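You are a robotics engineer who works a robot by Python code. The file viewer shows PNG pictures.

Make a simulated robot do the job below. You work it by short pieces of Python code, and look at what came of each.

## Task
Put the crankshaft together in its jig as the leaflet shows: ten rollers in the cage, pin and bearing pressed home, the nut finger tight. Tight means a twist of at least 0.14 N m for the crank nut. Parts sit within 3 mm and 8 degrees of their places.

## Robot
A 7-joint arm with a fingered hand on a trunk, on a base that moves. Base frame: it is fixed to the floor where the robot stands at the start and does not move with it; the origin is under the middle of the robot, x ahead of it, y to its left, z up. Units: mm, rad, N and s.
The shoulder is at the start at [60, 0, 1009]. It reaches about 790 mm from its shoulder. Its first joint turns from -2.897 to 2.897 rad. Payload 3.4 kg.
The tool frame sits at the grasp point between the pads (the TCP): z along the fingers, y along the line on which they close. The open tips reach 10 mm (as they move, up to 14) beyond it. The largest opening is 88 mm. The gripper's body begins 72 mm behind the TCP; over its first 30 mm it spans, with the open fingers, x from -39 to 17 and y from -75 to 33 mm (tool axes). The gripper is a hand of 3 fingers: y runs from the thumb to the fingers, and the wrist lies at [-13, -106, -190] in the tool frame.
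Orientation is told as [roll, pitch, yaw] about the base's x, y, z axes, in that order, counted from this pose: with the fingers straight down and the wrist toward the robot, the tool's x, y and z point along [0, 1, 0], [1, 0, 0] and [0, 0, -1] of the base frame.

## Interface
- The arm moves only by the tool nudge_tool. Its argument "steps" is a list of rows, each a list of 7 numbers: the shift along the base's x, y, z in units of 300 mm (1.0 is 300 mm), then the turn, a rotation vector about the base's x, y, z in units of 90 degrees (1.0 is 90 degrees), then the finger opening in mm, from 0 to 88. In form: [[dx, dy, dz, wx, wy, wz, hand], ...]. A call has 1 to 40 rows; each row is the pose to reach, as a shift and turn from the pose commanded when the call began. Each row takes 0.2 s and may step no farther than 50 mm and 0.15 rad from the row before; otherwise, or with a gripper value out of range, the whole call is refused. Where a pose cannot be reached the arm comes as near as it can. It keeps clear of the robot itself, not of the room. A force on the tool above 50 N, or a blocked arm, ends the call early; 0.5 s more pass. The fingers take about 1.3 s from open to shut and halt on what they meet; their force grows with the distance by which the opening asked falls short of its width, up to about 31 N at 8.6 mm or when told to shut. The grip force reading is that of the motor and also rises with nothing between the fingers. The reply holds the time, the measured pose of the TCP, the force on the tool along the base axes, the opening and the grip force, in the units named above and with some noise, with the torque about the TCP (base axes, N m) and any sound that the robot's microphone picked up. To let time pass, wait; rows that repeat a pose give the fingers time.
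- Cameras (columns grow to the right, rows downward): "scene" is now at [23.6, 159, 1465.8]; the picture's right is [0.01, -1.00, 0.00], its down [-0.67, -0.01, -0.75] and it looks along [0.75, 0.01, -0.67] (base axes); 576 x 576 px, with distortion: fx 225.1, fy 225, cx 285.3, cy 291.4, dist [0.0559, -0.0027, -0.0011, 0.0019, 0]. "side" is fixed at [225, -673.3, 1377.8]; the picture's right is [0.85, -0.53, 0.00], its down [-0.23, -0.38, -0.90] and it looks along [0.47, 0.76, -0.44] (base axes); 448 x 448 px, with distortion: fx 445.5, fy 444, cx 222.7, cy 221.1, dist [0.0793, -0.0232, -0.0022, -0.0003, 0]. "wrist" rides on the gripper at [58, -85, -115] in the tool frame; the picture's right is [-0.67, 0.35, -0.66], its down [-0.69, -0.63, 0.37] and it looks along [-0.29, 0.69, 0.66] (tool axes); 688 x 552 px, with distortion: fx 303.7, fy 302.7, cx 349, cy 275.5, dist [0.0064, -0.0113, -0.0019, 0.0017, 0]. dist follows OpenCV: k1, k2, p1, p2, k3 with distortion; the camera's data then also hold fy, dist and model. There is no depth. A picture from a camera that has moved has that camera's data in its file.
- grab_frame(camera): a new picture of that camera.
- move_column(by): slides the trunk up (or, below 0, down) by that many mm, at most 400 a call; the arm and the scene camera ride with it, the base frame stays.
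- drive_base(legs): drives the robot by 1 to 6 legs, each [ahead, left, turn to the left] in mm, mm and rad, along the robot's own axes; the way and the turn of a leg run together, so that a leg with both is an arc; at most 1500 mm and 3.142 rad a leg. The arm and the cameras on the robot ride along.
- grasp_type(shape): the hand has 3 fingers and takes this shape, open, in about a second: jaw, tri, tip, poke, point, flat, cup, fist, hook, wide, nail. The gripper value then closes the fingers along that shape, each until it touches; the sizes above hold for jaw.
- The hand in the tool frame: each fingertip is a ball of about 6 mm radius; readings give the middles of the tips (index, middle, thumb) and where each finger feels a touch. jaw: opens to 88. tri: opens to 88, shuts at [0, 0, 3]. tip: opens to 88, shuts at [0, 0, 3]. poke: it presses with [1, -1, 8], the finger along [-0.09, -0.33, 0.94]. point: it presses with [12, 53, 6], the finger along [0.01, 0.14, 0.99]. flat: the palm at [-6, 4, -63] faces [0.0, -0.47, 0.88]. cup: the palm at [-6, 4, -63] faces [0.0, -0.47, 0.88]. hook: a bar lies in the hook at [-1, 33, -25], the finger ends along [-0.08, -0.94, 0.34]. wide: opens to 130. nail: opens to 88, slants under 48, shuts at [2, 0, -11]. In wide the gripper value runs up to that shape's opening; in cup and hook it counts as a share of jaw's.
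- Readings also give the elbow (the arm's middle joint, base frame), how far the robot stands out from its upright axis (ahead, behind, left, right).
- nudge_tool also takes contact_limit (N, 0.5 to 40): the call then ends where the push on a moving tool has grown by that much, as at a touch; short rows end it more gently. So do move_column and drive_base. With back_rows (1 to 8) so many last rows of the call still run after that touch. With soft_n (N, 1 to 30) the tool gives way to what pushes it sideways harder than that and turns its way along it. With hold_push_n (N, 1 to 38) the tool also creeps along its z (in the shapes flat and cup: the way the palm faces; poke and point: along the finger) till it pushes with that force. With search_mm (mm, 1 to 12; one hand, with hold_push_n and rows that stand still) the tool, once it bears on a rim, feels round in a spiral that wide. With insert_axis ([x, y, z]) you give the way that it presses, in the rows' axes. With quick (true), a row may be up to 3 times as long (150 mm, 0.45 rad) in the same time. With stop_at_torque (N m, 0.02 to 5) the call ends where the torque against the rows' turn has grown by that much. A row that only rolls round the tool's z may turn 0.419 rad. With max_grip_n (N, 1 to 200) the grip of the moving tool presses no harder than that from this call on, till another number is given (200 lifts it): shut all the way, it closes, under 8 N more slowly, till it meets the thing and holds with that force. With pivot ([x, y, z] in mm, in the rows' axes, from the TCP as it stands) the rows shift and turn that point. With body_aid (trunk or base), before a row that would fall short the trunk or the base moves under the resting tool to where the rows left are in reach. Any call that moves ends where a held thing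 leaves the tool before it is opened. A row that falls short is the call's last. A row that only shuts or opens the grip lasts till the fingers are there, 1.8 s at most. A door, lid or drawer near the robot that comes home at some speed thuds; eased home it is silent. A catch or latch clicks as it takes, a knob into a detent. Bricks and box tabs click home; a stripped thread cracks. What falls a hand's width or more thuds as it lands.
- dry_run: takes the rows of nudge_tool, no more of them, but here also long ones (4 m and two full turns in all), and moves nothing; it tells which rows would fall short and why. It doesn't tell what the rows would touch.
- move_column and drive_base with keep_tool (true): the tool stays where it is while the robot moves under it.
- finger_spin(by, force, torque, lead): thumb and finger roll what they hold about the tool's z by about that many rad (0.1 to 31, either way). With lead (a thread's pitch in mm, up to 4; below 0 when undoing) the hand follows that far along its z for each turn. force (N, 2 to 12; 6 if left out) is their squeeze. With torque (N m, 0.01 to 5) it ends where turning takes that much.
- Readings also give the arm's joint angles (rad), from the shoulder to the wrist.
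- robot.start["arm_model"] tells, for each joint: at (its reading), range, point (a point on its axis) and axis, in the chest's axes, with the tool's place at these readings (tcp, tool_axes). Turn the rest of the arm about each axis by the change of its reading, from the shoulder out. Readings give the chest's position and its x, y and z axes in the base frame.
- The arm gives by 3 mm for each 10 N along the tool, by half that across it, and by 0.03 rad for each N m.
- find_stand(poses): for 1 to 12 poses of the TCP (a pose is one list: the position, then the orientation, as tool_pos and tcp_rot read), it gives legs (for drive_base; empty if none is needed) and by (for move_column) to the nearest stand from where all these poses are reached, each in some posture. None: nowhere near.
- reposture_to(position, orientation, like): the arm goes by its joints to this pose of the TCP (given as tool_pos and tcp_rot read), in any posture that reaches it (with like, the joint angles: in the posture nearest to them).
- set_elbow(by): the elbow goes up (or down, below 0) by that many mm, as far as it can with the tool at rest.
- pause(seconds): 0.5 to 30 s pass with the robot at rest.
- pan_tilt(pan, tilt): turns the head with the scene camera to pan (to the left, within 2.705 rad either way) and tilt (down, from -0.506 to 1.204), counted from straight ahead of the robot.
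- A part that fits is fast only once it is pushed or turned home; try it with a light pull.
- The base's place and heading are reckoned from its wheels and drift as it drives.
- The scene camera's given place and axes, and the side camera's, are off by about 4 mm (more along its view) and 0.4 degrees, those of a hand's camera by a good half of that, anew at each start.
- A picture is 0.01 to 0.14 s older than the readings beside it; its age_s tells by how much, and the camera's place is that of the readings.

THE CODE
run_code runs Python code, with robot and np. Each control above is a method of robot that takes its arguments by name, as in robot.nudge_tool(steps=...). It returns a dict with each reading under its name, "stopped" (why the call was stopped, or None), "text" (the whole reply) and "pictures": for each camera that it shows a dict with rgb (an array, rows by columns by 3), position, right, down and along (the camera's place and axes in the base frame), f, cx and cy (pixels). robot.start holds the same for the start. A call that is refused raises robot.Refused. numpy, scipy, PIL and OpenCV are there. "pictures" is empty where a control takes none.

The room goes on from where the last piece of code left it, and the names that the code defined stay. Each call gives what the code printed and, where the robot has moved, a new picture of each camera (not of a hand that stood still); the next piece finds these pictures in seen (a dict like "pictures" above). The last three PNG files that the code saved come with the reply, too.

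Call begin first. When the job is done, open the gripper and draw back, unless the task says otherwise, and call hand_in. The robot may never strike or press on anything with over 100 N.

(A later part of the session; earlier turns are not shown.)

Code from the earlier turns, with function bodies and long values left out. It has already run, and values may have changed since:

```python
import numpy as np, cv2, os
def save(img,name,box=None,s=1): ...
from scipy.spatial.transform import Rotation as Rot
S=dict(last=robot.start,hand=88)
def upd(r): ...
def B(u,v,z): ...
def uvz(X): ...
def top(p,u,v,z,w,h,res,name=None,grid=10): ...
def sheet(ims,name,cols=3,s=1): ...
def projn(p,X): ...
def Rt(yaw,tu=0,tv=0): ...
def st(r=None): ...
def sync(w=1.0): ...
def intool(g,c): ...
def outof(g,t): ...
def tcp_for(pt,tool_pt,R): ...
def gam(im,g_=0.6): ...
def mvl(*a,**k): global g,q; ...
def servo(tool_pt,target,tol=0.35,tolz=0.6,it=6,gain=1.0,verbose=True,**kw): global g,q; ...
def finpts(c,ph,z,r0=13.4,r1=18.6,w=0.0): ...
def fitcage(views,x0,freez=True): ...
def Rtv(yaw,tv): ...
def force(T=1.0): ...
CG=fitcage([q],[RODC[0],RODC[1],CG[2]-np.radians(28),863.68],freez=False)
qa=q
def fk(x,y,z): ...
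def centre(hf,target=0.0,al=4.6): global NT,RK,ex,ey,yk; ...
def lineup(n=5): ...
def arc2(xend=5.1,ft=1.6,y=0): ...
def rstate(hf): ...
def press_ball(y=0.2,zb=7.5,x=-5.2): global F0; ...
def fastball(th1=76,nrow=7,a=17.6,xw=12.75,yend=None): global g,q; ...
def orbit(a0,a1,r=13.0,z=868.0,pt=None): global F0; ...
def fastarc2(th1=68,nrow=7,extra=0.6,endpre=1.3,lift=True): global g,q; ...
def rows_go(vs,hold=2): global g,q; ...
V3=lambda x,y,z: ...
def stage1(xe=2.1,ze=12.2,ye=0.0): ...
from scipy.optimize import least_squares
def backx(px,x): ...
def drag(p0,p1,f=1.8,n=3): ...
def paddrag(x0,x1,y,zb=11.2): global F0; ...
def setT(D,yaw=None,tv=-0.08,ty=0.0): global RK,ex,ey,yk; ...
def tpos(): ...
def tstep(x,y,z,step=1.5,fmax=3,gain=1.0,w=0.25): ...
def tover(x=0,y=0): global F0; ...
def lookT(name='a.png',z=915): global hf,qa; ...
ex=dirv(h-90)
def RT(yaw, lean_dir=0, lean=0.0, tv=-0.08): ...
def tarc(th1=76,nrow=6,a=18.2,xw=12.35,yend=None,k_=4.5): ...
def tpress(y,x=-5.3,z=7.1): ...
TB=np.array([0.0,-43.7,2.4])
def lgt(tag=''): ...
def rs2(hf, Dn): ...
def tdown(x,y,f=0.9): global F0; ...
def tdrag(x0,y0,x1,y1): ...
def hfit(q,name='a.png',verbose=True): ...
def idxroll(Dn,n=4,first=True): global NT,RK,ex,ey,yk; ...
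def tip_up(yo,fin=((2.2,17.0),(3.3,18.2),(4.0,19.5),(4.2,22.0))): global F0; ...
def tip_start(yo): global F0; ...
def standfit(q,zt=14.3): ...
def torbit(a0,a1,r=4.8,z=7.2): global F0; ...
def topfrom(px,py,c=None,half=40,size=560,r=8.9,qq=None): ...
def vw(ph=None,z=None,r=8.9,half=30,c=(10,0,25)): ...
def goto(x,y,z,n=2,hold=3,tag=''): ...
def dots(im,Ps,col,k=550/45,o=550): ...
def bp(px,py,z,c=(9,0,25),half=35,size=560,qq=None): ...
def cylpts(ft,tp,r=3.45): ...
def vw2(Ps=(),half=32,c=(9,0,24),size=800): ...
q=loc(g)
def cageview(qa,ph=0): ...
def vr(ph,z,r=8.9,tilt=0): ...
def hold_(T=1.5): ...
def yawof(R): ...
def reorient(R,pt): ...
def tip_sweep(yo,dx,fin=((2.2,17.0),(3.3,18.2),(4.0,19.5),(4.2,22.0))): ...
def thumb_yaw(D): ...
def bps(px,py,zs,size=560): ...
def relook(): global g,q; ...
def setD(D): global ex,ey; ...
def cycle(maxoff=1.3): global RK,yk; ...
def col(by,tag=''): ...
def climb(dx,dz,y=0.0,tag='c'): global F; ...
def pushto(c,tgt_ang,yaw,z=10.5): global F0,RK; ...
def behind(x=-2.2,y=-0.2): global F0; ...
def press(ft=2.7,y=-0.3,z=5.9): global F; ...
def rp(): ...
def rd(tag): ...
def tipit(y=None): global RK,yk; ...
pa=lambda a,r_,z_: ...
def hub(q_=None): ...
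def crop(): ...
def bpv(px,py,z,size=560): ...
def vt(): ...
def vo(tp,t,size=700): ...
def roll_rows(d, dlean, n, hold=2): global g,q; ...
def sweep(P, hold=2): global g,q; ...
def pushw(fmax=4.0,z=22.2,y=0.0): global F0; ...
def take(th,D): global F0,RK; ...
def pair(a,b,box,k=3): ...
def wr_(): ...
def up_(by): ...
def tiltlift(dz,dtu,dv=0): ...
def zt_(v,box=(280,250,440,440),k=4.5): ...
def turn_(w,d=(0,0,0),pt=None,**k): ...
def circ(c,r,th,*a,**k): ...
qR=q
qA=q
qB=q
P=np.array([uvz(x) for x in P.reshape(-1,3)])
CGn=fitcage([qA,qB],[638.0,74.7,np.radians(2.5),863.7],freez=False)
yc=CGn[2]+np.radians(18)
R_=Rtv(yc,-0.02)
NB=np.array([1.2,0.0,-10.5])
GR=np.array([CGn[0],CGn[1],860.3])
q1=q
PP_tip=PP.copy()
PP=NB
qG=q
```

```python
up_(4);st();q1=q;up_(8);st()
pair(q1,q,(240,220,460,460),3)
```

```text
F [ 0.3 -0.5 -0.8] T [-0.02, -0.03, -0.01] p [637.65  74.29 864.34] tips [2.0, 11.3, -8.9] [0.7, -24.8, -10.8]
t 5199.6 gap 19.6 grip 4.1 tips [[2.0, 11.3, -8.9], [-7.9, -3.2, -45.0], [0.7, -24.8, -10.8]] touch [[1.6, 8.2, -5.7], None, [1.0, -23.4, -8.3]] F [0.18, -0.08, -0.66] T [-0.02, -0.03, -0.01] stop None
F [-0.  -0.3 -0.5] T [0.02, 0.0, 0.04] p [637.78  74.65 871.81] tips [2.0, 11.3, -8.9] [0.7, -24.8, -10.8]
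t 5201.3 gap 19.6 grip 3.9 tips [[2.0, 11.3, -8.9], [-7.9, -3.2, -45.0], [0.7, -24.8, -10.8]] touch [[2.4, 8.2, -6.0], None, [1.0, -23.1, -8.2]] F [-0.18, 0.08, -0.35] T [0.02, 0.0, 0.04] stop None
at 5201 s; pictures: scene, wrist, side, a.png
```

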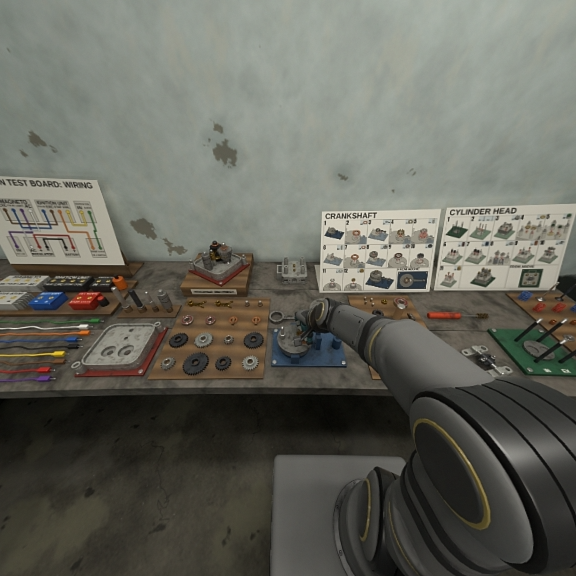

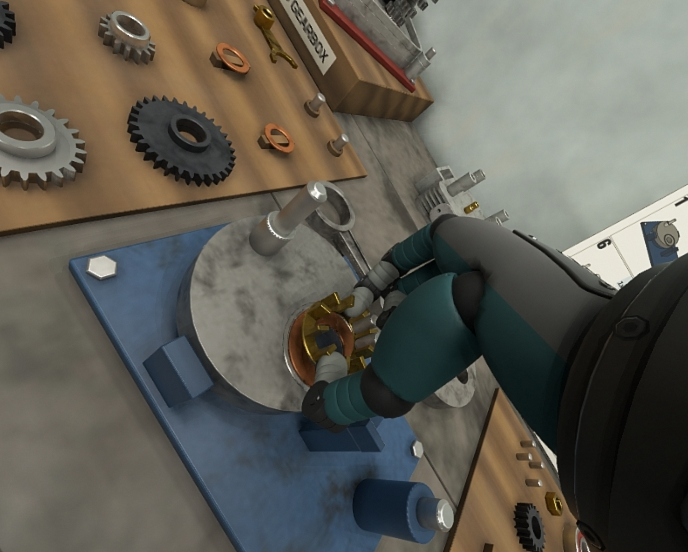

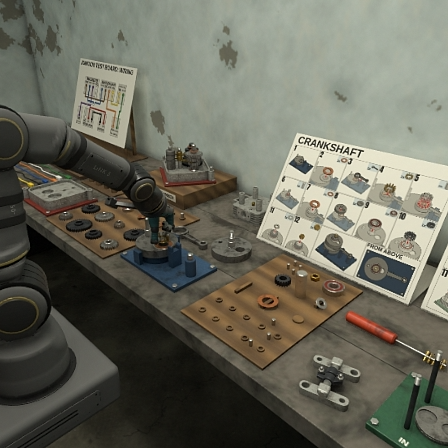

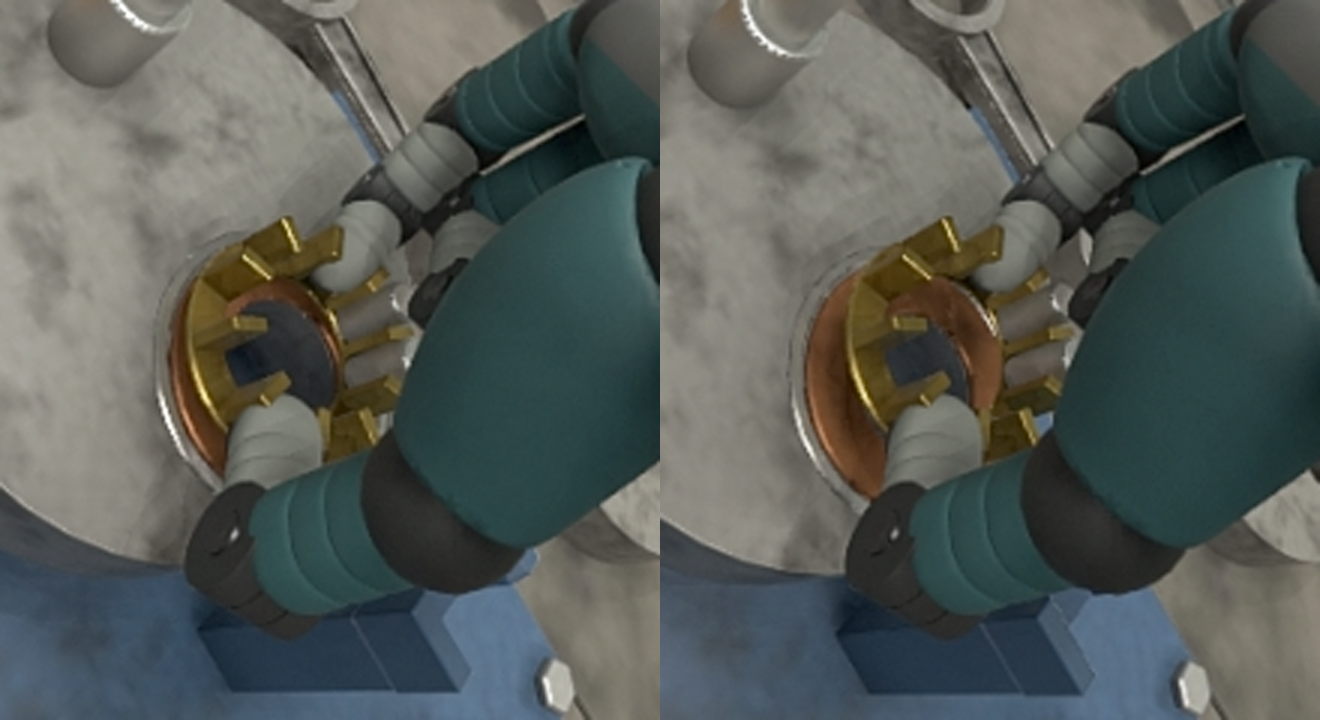

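```python
qC=q;CB=intool(qG,(631.0,72.0,852.3));print('cage bottom in tool',CB)
mvl(d=(0,0,28),step=7,w=0);mvl(d=np.array([655,-82,900])-outof(q,NB),step=14);print(q['nin'],outof(q,NB))
mvl(d=np.array([655,-82,816])-outof(q,NB),step=10);print(q['nin'],outof(q,NB));F0=force(1.0);q1=q
mvl(d=(0,0,807.6-outof(q,NB)[2]),step=1.2,contact_limit=1.5,w=0);wr_();st()
pair(q1,q,(240,220,460,460),3)
```

```text
cage bottom in tool [ 1.14 -7.1  -2.03]
255 [655.21 -82.39 901.7 ]
96 [654.51 -80.53 815.1 ]
at [654.7  -82.04 798.62] cmd [654.81 -82.16 798.93] t 5210.8 gap 20.0 grip 3.7 tips [[2.0, 11.3, -8.9], [-7.9, -3.2, -45.0], [0.7, -24.8, -10.8]] touch [[2.0, 8.0, -4.5], None, [0.2, -22.4, -7.2]] F [-0.1, 0.7, 0.1] T [-0.01, 0.03, 0.0] stop stopped in row 8: the force on the tool changed by as much as was asked; the commanded pose now lies on the row's line, as far along as the tool got
F [-0.2 -0.4  0.9] T [-0.02, -0.03, 0.01] p [654.88 -81.51 809.39] tips [2.0, 11.3, -8.9] [0.7, -24.8, -10.8]
t 5211.6 gap 20.0 grip 3.8 tips [[2.0, 11.3, -8.9], [-7.9, -3.2, -45.0], [0.7, -24.8, -10.8]] touch [[2.0, 8.4, -4.7], None, [1.0, -21.9, -7.0]] F [-0.11, -0.3, 0.56] T [-0.02, -0.03, 0.01] stop None
at 5212 s; pictures: scene, wrist, side, a.png
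```

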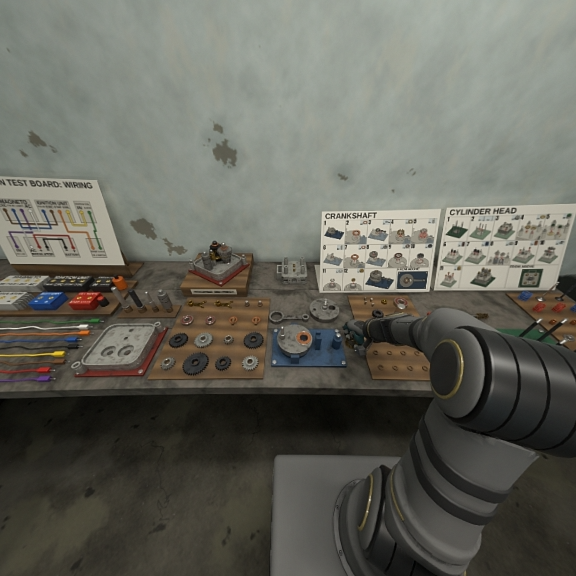

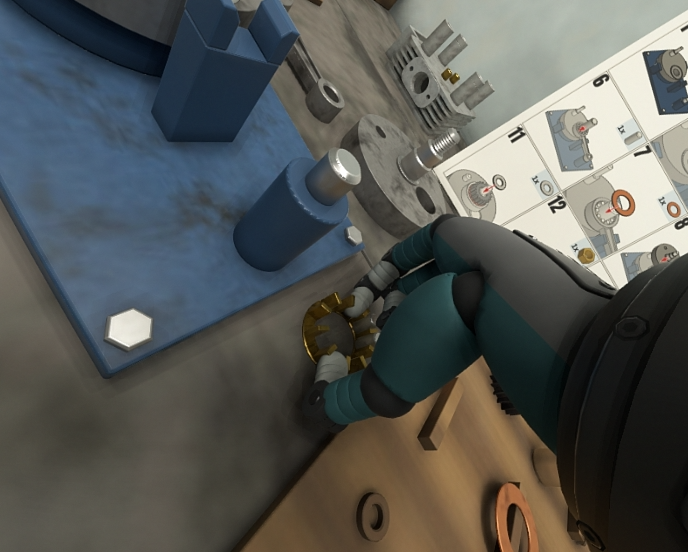

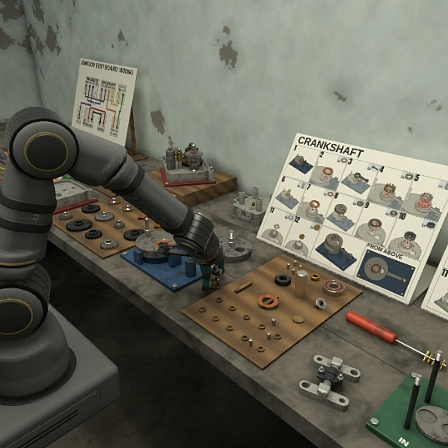

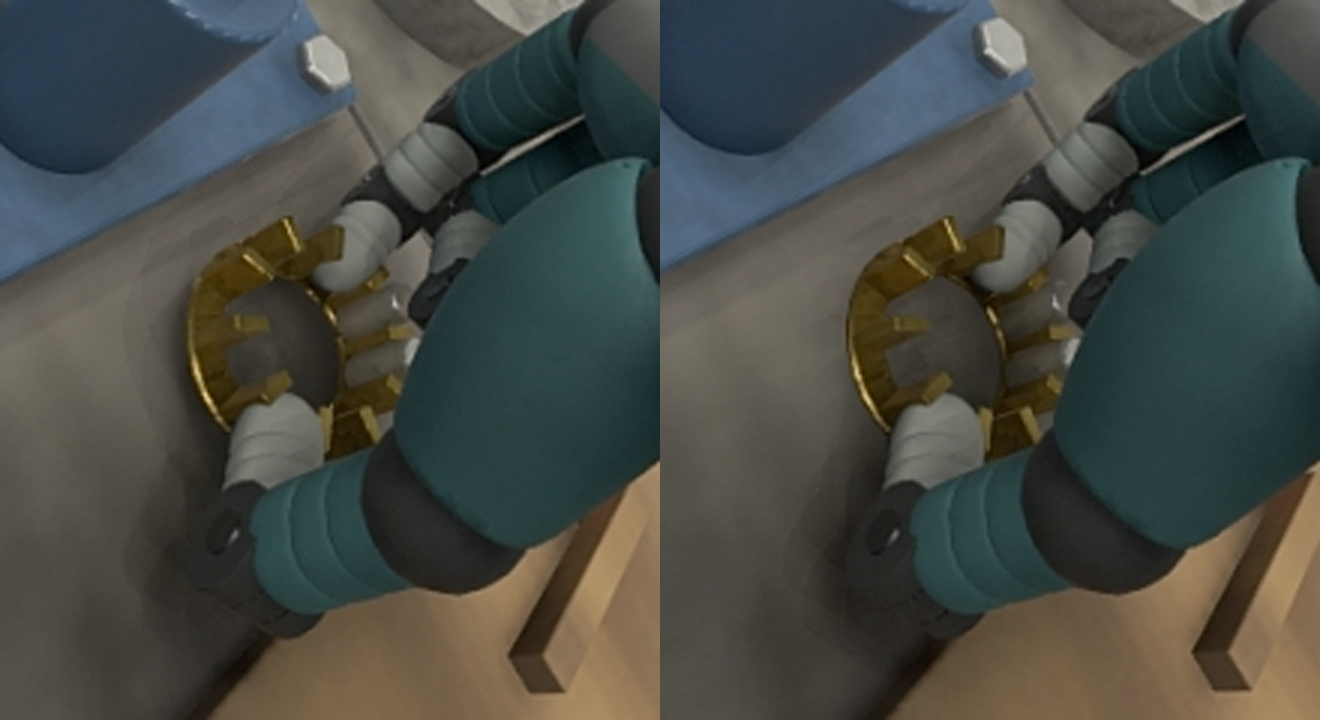

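```python
mvl(hand=50,hold=5);CAGEPARK=(outof(q,CB),S['cR'].copy());mvl(d=(0,0,20),step=5);mvl(d=(0,0,70));mvl((715,-120,915),Rt(0,0,0));qK=q
save(gam(top(qK,650,-84,812,80,70,9,grid=5),0.7),'b.png')
r=upd(robot.grasp_type(shape='tip'));S['hand']=88;sync();PP=PP_tip
mvl((700,0,940),hand=66,hold=3);mvl(hand=74,hold=3,max_grip_n=20)
RK=RT(42,0,0); reorient(RK,TB); lookT(None); c=standfit(qa); cageview(qa,-4); print(S['last']['joint angles'])
```

```text
c [-7.4  4.2] head 71 along 1.6 off 8.3 len 5.5 wid 5.0 dn 0.0
standing at [-7.8  4.2] ang 152 r 8.8 area 19.7
[0.054, 0.243, 0.18, 1.717, 0.593, 0.661, -1.0]
at 5226 s; pictures: scene, wrist, side, b.png, a.png
```

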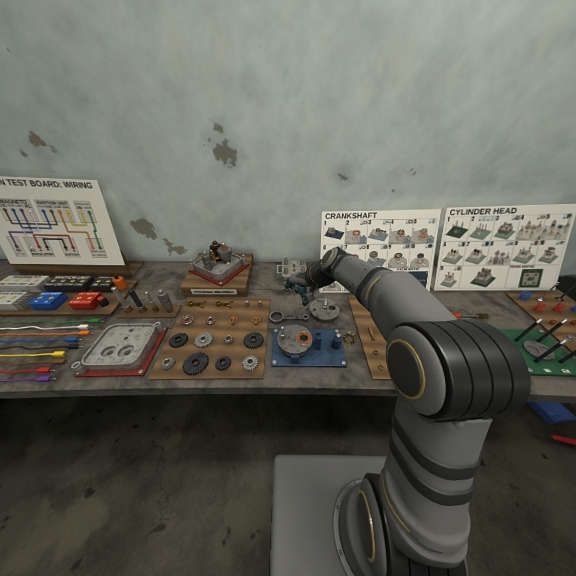

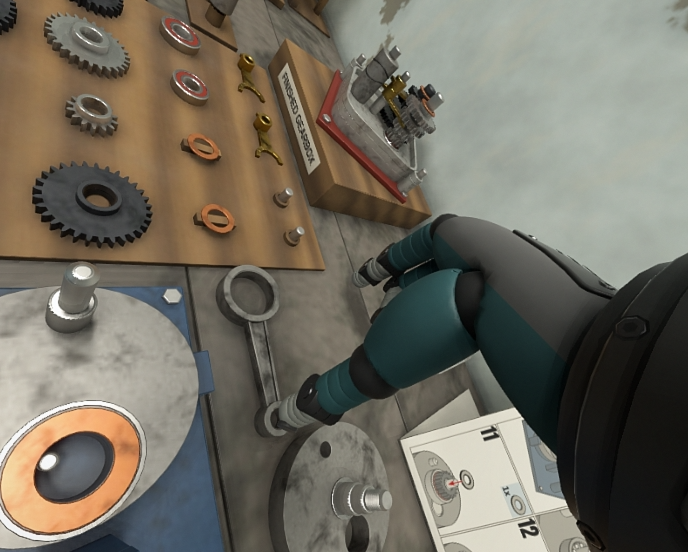

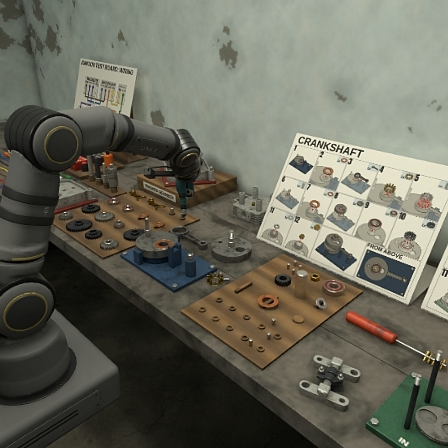

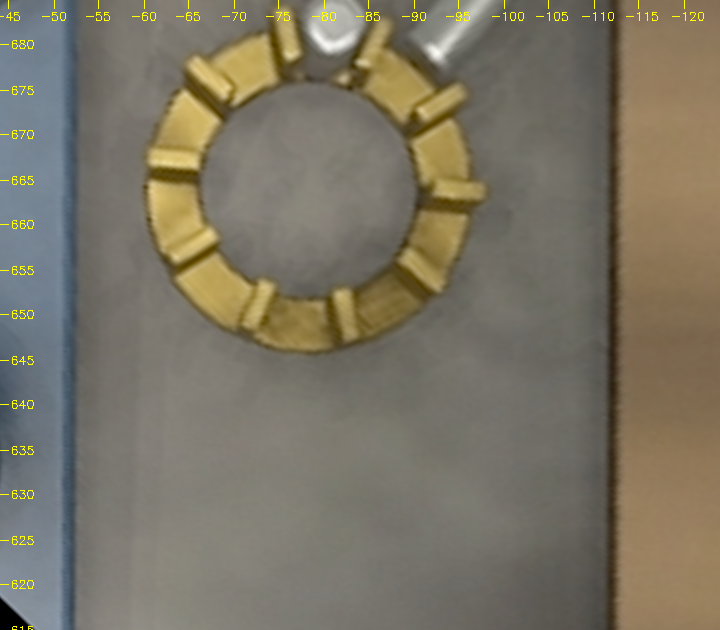

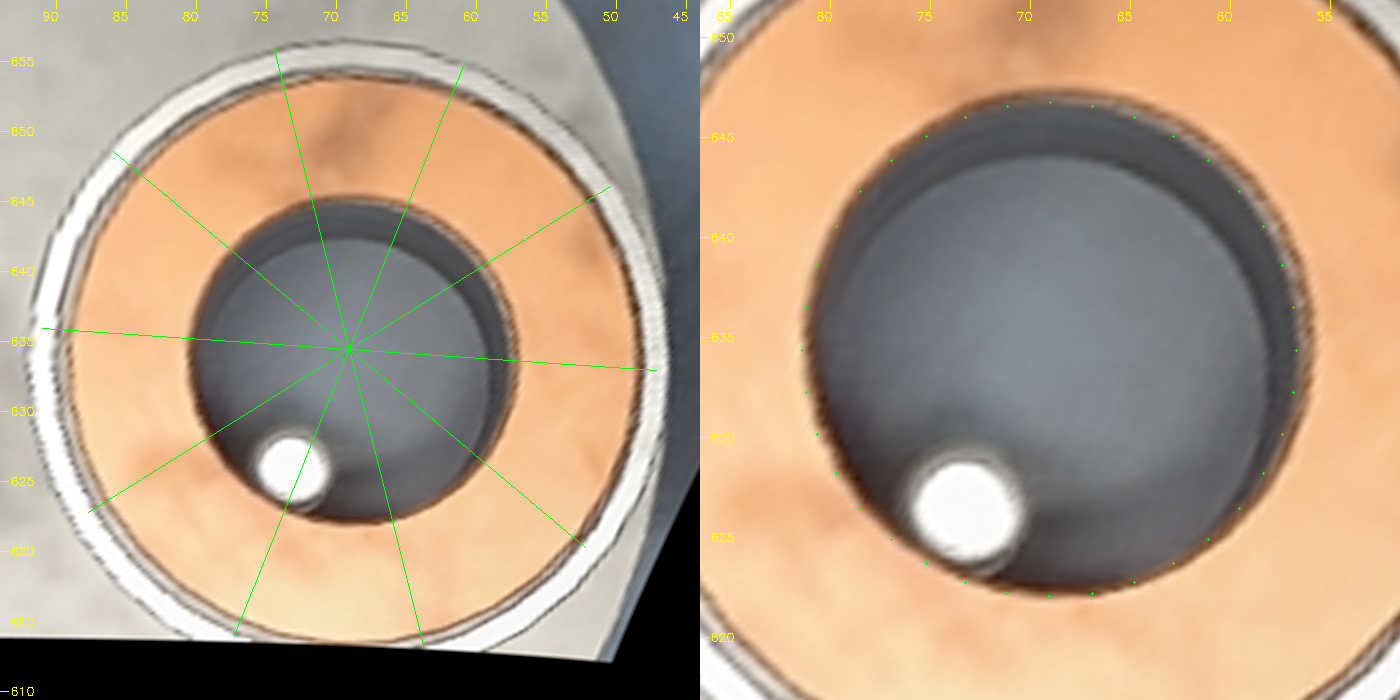

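```python
setD(145);RK=RT(50,0,0);mvl(d=(0,0,10));tover(0,0)
tstep(4,0,30,step=4);servo(TB,fk(5,0,26.2),tol=0.6,tolz=0.4,it=4,verbose=False);lgt()
for x in (8,9.5,10.8):
    if not tstep(x,0,26.2,fmax=2.5): break
mvl(d=V3(-2,0,4),step=2);lookT(None);c=standfit(qa);cageview(qa,-4)
```

```text
over thumb x 0.4 y -0.1 z 45.2 | Fx 0.0 Fy 0.0 Fz 0.0   
 thumb x 4.2 y -0.1 z 29.7 | Fx -0.1 Fy -0.2 Fz 0.1   
 thumb x 4.8 y -0.5 z 26.4 | Fx 0.1 Fy 0.3 Fz 0.3   
 thumb x 8.1 y 0.2 z 26.6 | Fx -0.1 Fy -0.4 Fz 0.1   
 thumb x 9.2 y -0.4 z 25.8 | Fx 0.1 Fy -0.0 Fz 0.2   
 thumb x 10.4 y 0.1 z 26.4 | Fx -0.9 Fy 0.2 Fz -0.4 touch dx 2.9 dy 5.1 dz -5.9  
c [-8.2  4.6] head 74 along 2.1 off 9.2 len 5.5 wid 5.2 dn 0.7
standing at [-7.9  4.2] ang 152 r 8.9 area 20.2
at 5245 s; pictures: scene, wrist, side, a.png
```

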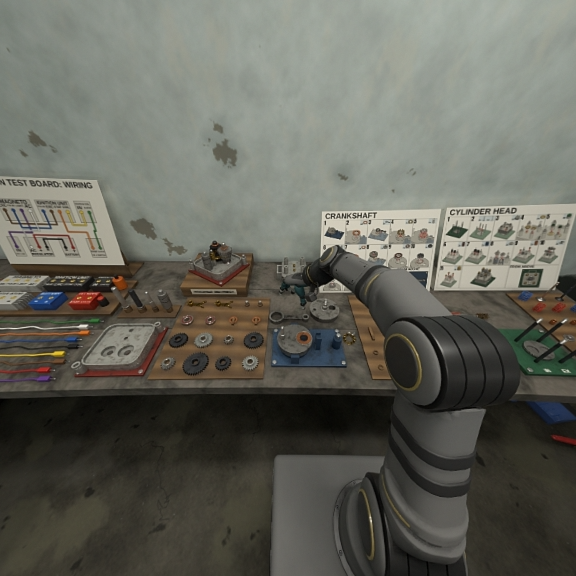

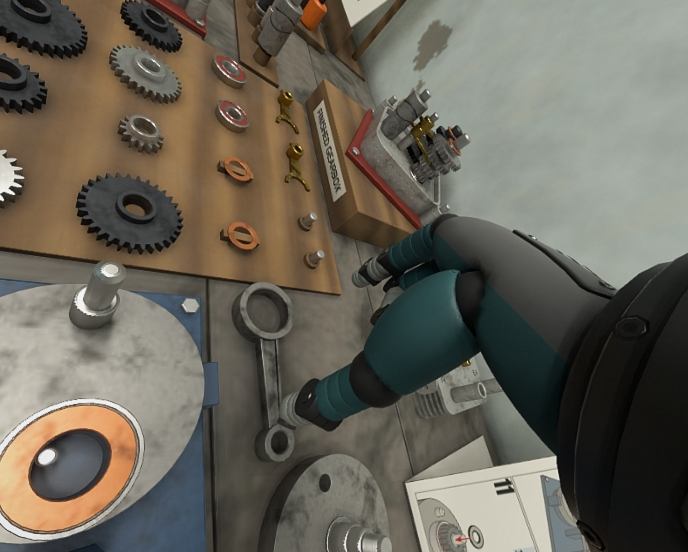

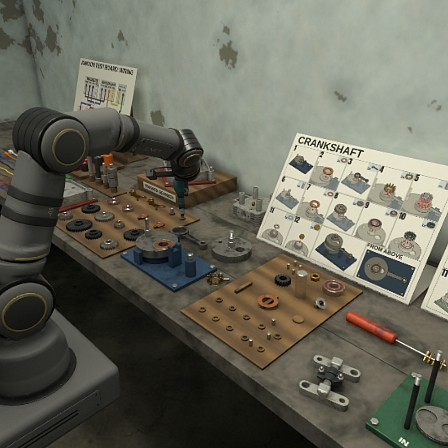

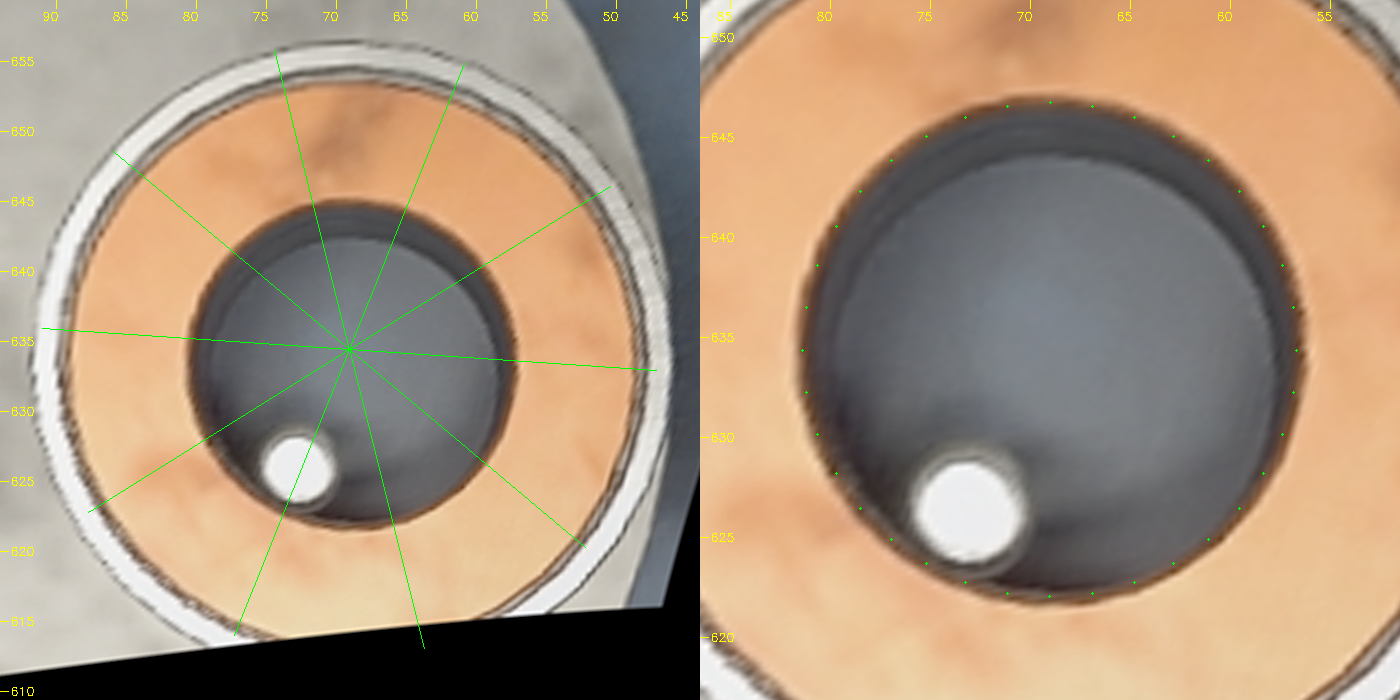

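```python
D=146;setD(D);th=6;RK=RT(50,D+180,0.17);y0=0.27*th+0.3
mvl(d=(0,0,10),max_grip_n=1);tover(-1.2,y0*0.4)
mvl(d=fk(-1.3,y0*0.8,25)-outof(q,TB),step=4);servo(TB,fk(-1.5,y0,22),tol=0.5,tolz=1.0,it=3,verbose=False);F0=force(2);lgt()
for z in (13,6.6): col(z-tpos()[2])
goto(0.0,y0*0.7,6.4,tag='touch');ims=[vr(th,14.2)]
goto(0.7,0.3,6.3,n=3,hold=3,tag='roll');F=hold_(1.0);relook();ims.append(vr(0,14.2));sheet(ims,'a.png',cols=2);print(S['last']['fingertips'])
```

```text
over thumb x -1.3 y 0.5 z 45.3 | Fx 0.0 Fy 0.0 Fz 0.0   
 thumb x -1.7 y 1.7 z 21.6 | Fx 0.0 Fy 0.0 Fz 0.0   
 thumb x -1.9 y 1.4 z 13.6 | Fx -0.1 Fy 1.2 Fz -1.3   
 thumb x -2.0 y 2.0 z 6.6 | Fx 0.0 Fy -0.2 Fz -0.3   
touch thumb x 0.0 y 1.3 z 7.0 | Fx -0.5 Fy -0.0 Fz -0.5 touch dx 6.5 dy 0.4 dz 0.7  
roll thumb x 0.1 y -0.1 z 5.8 | Fx -0.8 Fy -0.1 Fz 0.6 touch dx 0.2 dy 3.6 dz -3.2  
held ang 50 thumb x 0.1 y -0.1 z 5.8 | Fx -0.6 Fy -0.7 Fz 0.7 touch dx 2.7 dy 0.7 dz -3.2  
[[-0.4, 43.2, 4.5], [-8.3, -3.2, -39.9], [-0.1, -43.2, 2.9]]
at 5260 s; pictures: scene, wrist, side, a.png
```

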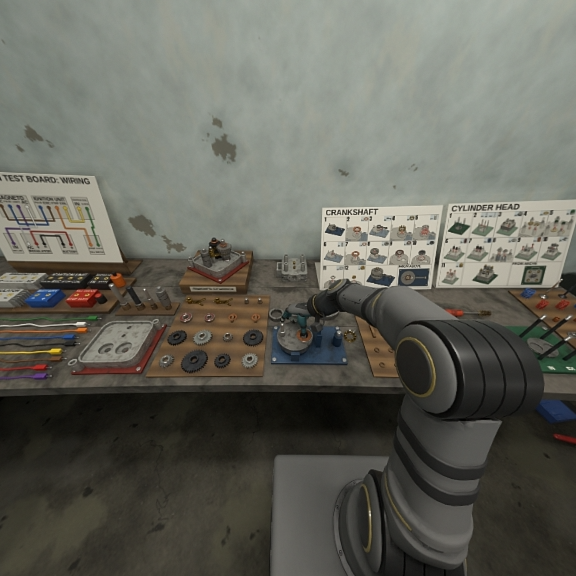

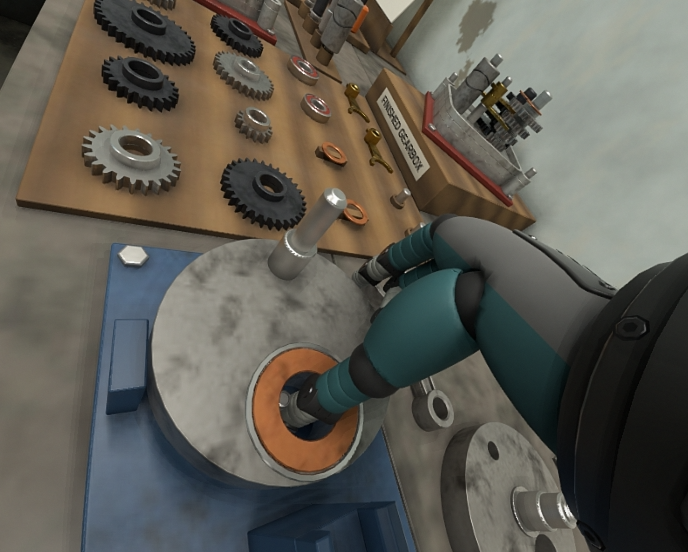

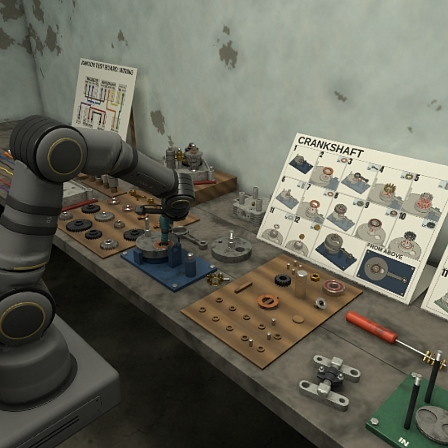

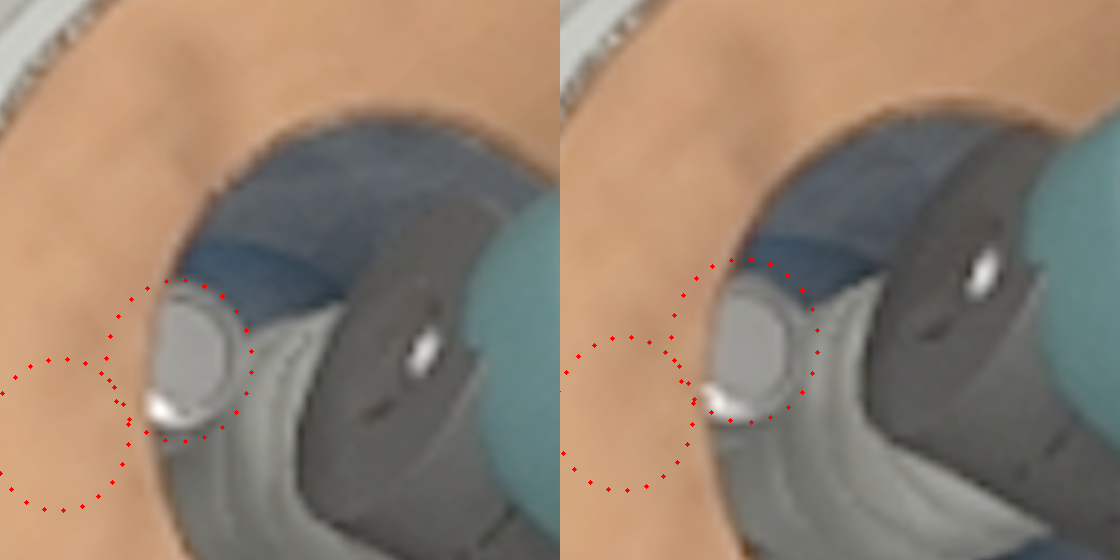

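```python
rows_go([V3(0.5,0.1,0.1),V3(1.0,0.2,0.2)],hold=3);F=hold_(0.8);relook();lgt();ims=[vr(0,14.2)]
if -(F@ex)<1.3: rows_go([V3(0.6,0,0)],hold=3);F=hold_(0.8);relook();lgt()
z0=tpos()[2];col(5.0);ims.append(vr(0,14.2+tpos()[2]-z0));col(4.0);ims.append(vr(0,14.2+tpos()[2]-z0));sheet(ims,'a.png',cols=3);print(S['last']['fingertips'])
```

```text
held ang -1 thumb x 1.0 y 0.4 z 5.7 | Fx -2.1 Fy 0.1 Fz -0.1 touch dx 5.1 dy 0.5 dz -1.0  
 thumb x 0.9 y 0.1 z 6.2 | Fx -2.1 Fy 0.1 Fz -0.1 touch dx 5.1 dy 0.5 dz -1.0  
 thumb x 0.8 y -0.3 z 11.2 | Fx -2.5 Fy -0.1 Fz -0.8 touch dx 4.9 dy -0.8 dz 0.4  
 thumb x 0.8 y 0.3 z 14.4 | Fx -2.2 Fy 0.2 Fz 0.2 touch dx 4.9 dy 1.0 dz 0.2  
[[-0.4, 43.2, 4.5], [-8.3, -3.2, -39.9], [-0.4, -44.1, 2.0]]
at 5264 s; pictures: scene, wrist, side, a.png
```

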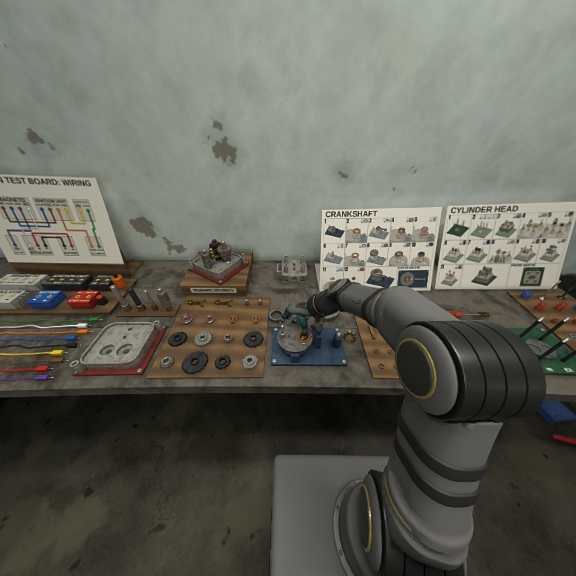

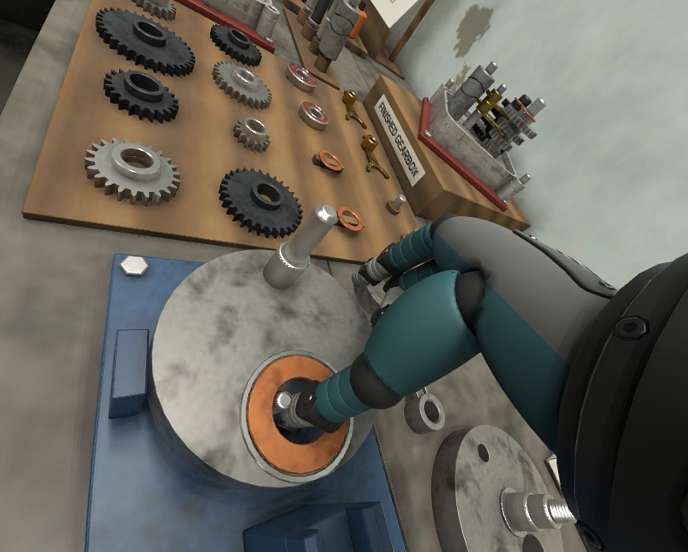

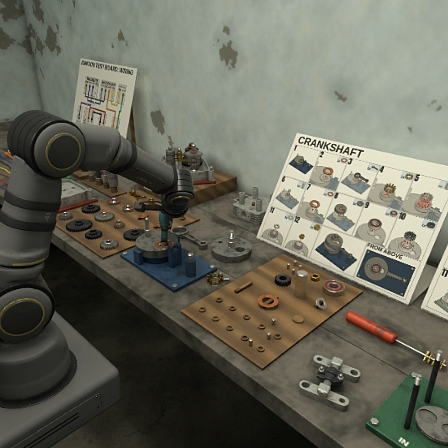

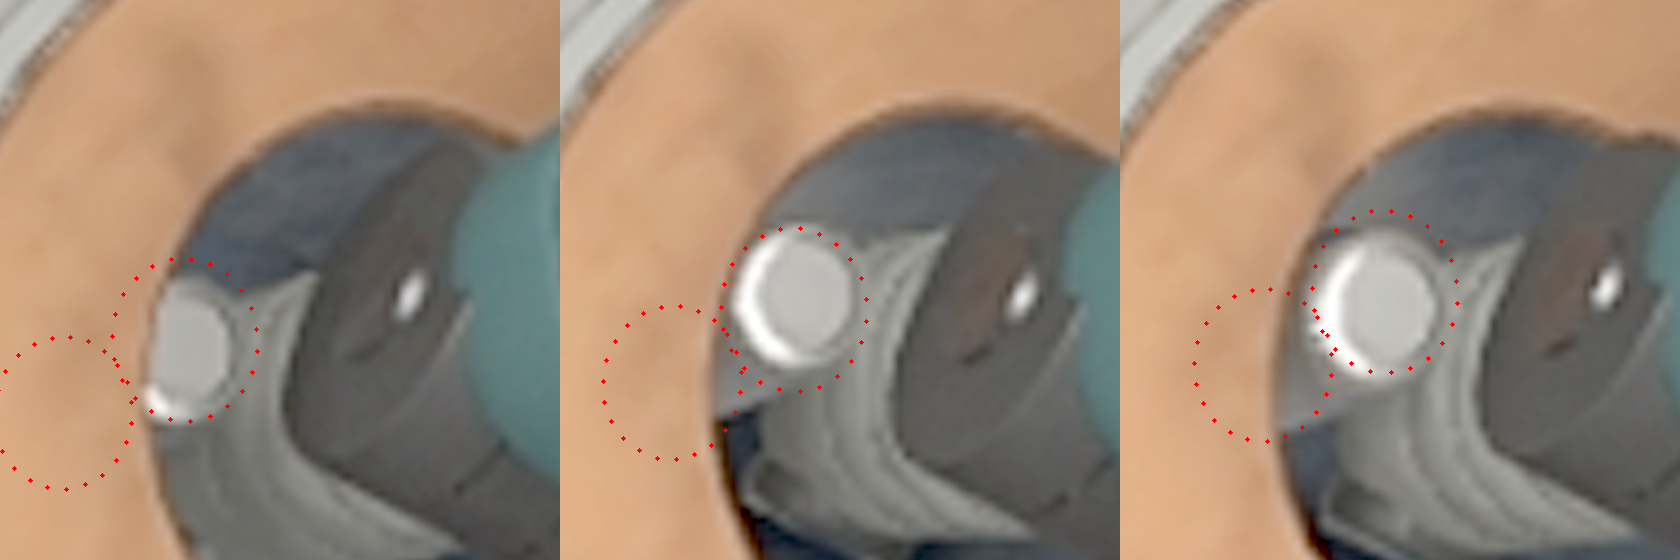

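```python
def rv(th,s,E=(12.4,20.8),ph=0):
    # roller over the rim: tilt th, contact s from its foot
    t=np.radians(th);a=np.array([np.sin(t),0,np.cos(t)]);n=np.array([-np.cos(t),0,np.sin(t)]);c=np.array([E[0],0,E[1]])+3.45*n
    Rz=Rot.from_rotvec([0,0,np.radians(ph)]).as_matrix();return vw2(cylpts(Rz@(c-s*a),Rz@(c+(14.2-s)*a)),size=560)
col(3.2);ims=[rv(0,20.8-(tpos()[2]-7.0))];col(2.6);F=hold_(0.6);relook();ims.append(rv(0,20.8-(tpos()[2]-7.2)));sheet(ims,'a.png',cols=2)
```

```text
 thumb x 0.7 y -0.3 z 18.1 | Fx -2.4 Fy -0.0 Fz -0.4 touch dx 5.3 dy 0.2 dz -0.5  
 thumb x 1.1 y 0.2 z 20.8 | Fx -2.9 Fy -0.7 Fz 0.7 touch dx 5.0 dy -0.2 dz -2.4  
held ang -3 thumb x 1.1 y 0.2 z 20.8 | Fx -2.8 Fy 0.1 Fz 0.5 touch dx 4.7 dy 1.5 dz -2.2
at 5266 s; pictures: scene, wrist, side, a.png
```

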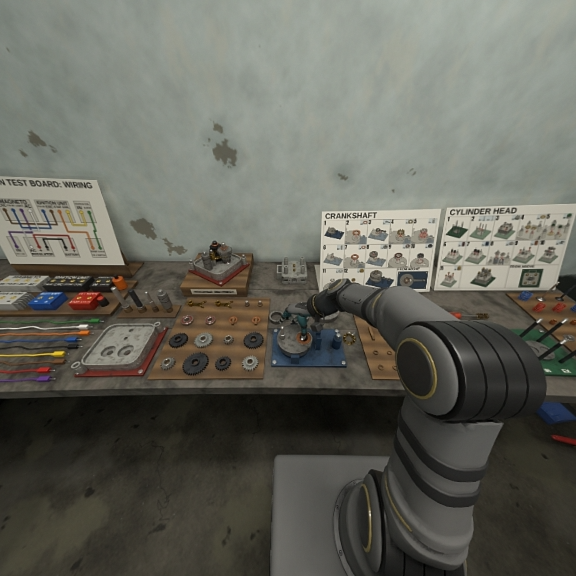

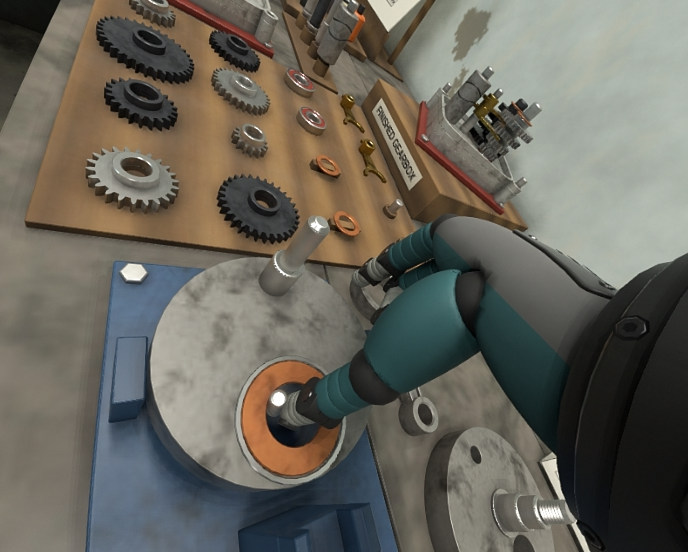

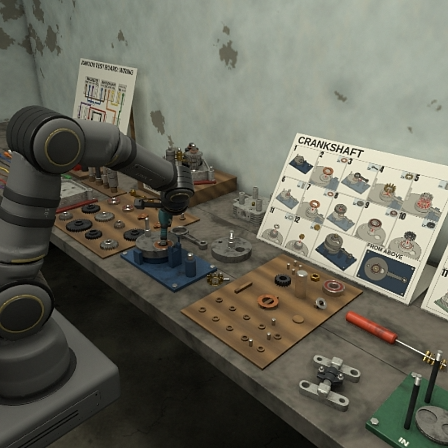

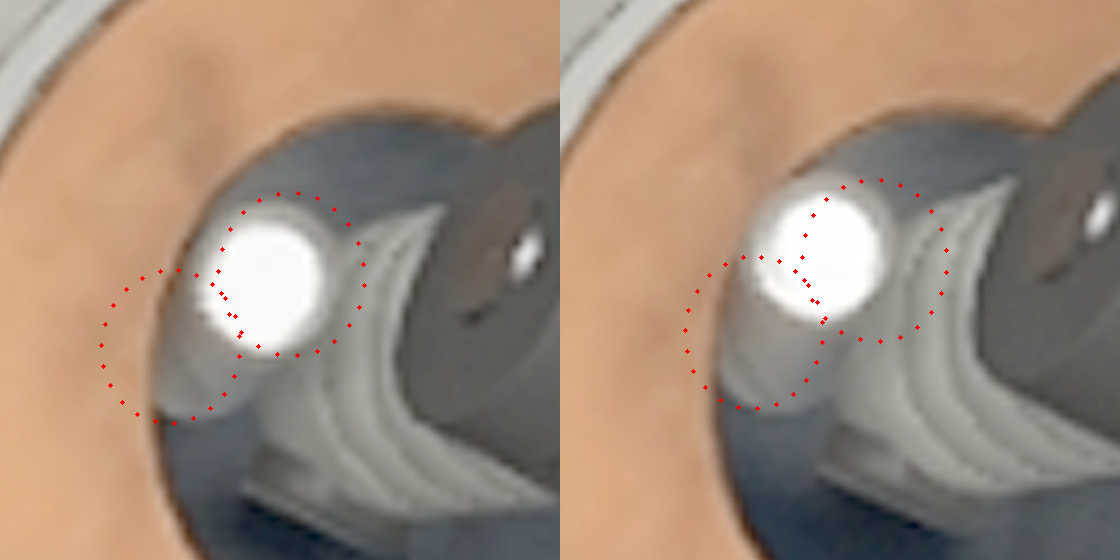

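```python
def px2plane(px,y=0,half=32,c=(9,0,24),size=560):
    ctr=np.ravel(projn(q,B(*fk(*c))));p=ctr+(np.array(px,float)-size/2)*2*half/size
    so=least_squares(lambda w: np.ravel(projn(q,B(*fk(w[0],y,w[1]))))-p,[9,22]);return so.x
for y in (0,0.5,-0.5): print(y,px2plane((260,250),y),px2plane((208,338),y))
sheet([rv(14,7.5,E=(12.4,18.5)),rv(20,7.5,E=(12.4,19.5)),rv(12,9,E=(12.4,20.5))],'a.png',cols=3)
```

```text
0 [10.98 26.01] [ 8.24 13.71]
0.5 [11.34 27.29] [ 8.63 15.12]
-0.5 [10.62 24.73] [ 7.85 12.3 ]
at 5266 s; pictures: a.png
```

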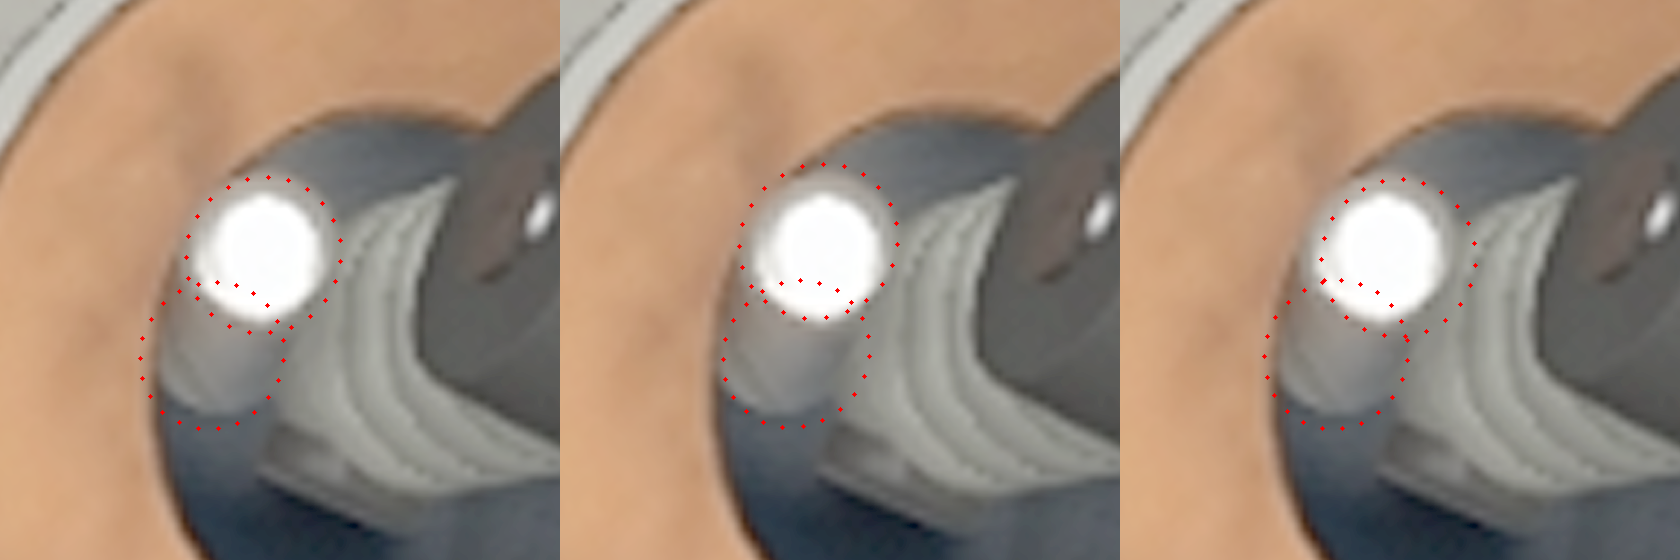

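```python
def arcstep2(ds=2.0,ft=2.3,E=(12.7,20.0),yt=0.2):
    global F
    b=tpos();al=np.arctan2(b[2]-E[1],E[0]-b[0])+ds/23;f=np.hypot(F@ex,F[2]);t=np.array([np.sin(al),np.cos(al)]);n=np.array([np.cos(al),-np.sin(al)])
    d=ds*t+np.clip((ft-f)/2.3,-0.6,0.8)*n;dy=(yt-b[1])*0.6
    rows_go([V3(d[0]*k/2,dy*k/2,d[1]*k/2) for k in (1,2)],hold=2);F=hold_(0.6);relook();b=tpos()
    al=np.degrees(np.arctan2(b[2]-E[1],E[0]-b[0]));print('   alpha %.0f rho %.1f f %.1f fdir %.0f'%(al,np.hypot(b[2]-E[1],E[0]-b[0]),np.hypot(F@ex,F[2]),np.degrees(np.arctan2(F[2],-(F@ex)))));return al
ims=[]
for k in range(3):
    al=arcstep2();ims.append(vw2((),half=36,c=(10,0,25),size=560))
    if np.hypot(F@ex,F[2])<0.7: break
sheet(ims,'a.png',cols=3)
```

```text
held ang -1 thumb x 1.0 y -0.4 z 22.1 | Fx -2.3 Fy 0.0 Fz 0.2 touch dx 6.1 dy -0.4 dz -1.9  
   alpha 11 rho 11.8 f 2.3 fdir 5
held ang 11 thumb x 1.6 y 0.4 z 24.8 | Fx -1.9 Fy -0.4 Fz 0.3 touch dx 4.7 dy -0.6 dz -2.6  
   alpha 23 rho 12.1 f 1.9 fdir 8
held ang 5 thumb x 2.8 y 0.5 z 26.5 | Fx -1.8 Fy -0.2 Fz 1.0 touch dx 4.1 dy -1.1 dz -2.9  
   alpha 33 rho 11.8 f 2.1 fdir 29
at 5272 s; pictures: scene, wrist, side, a.png
```

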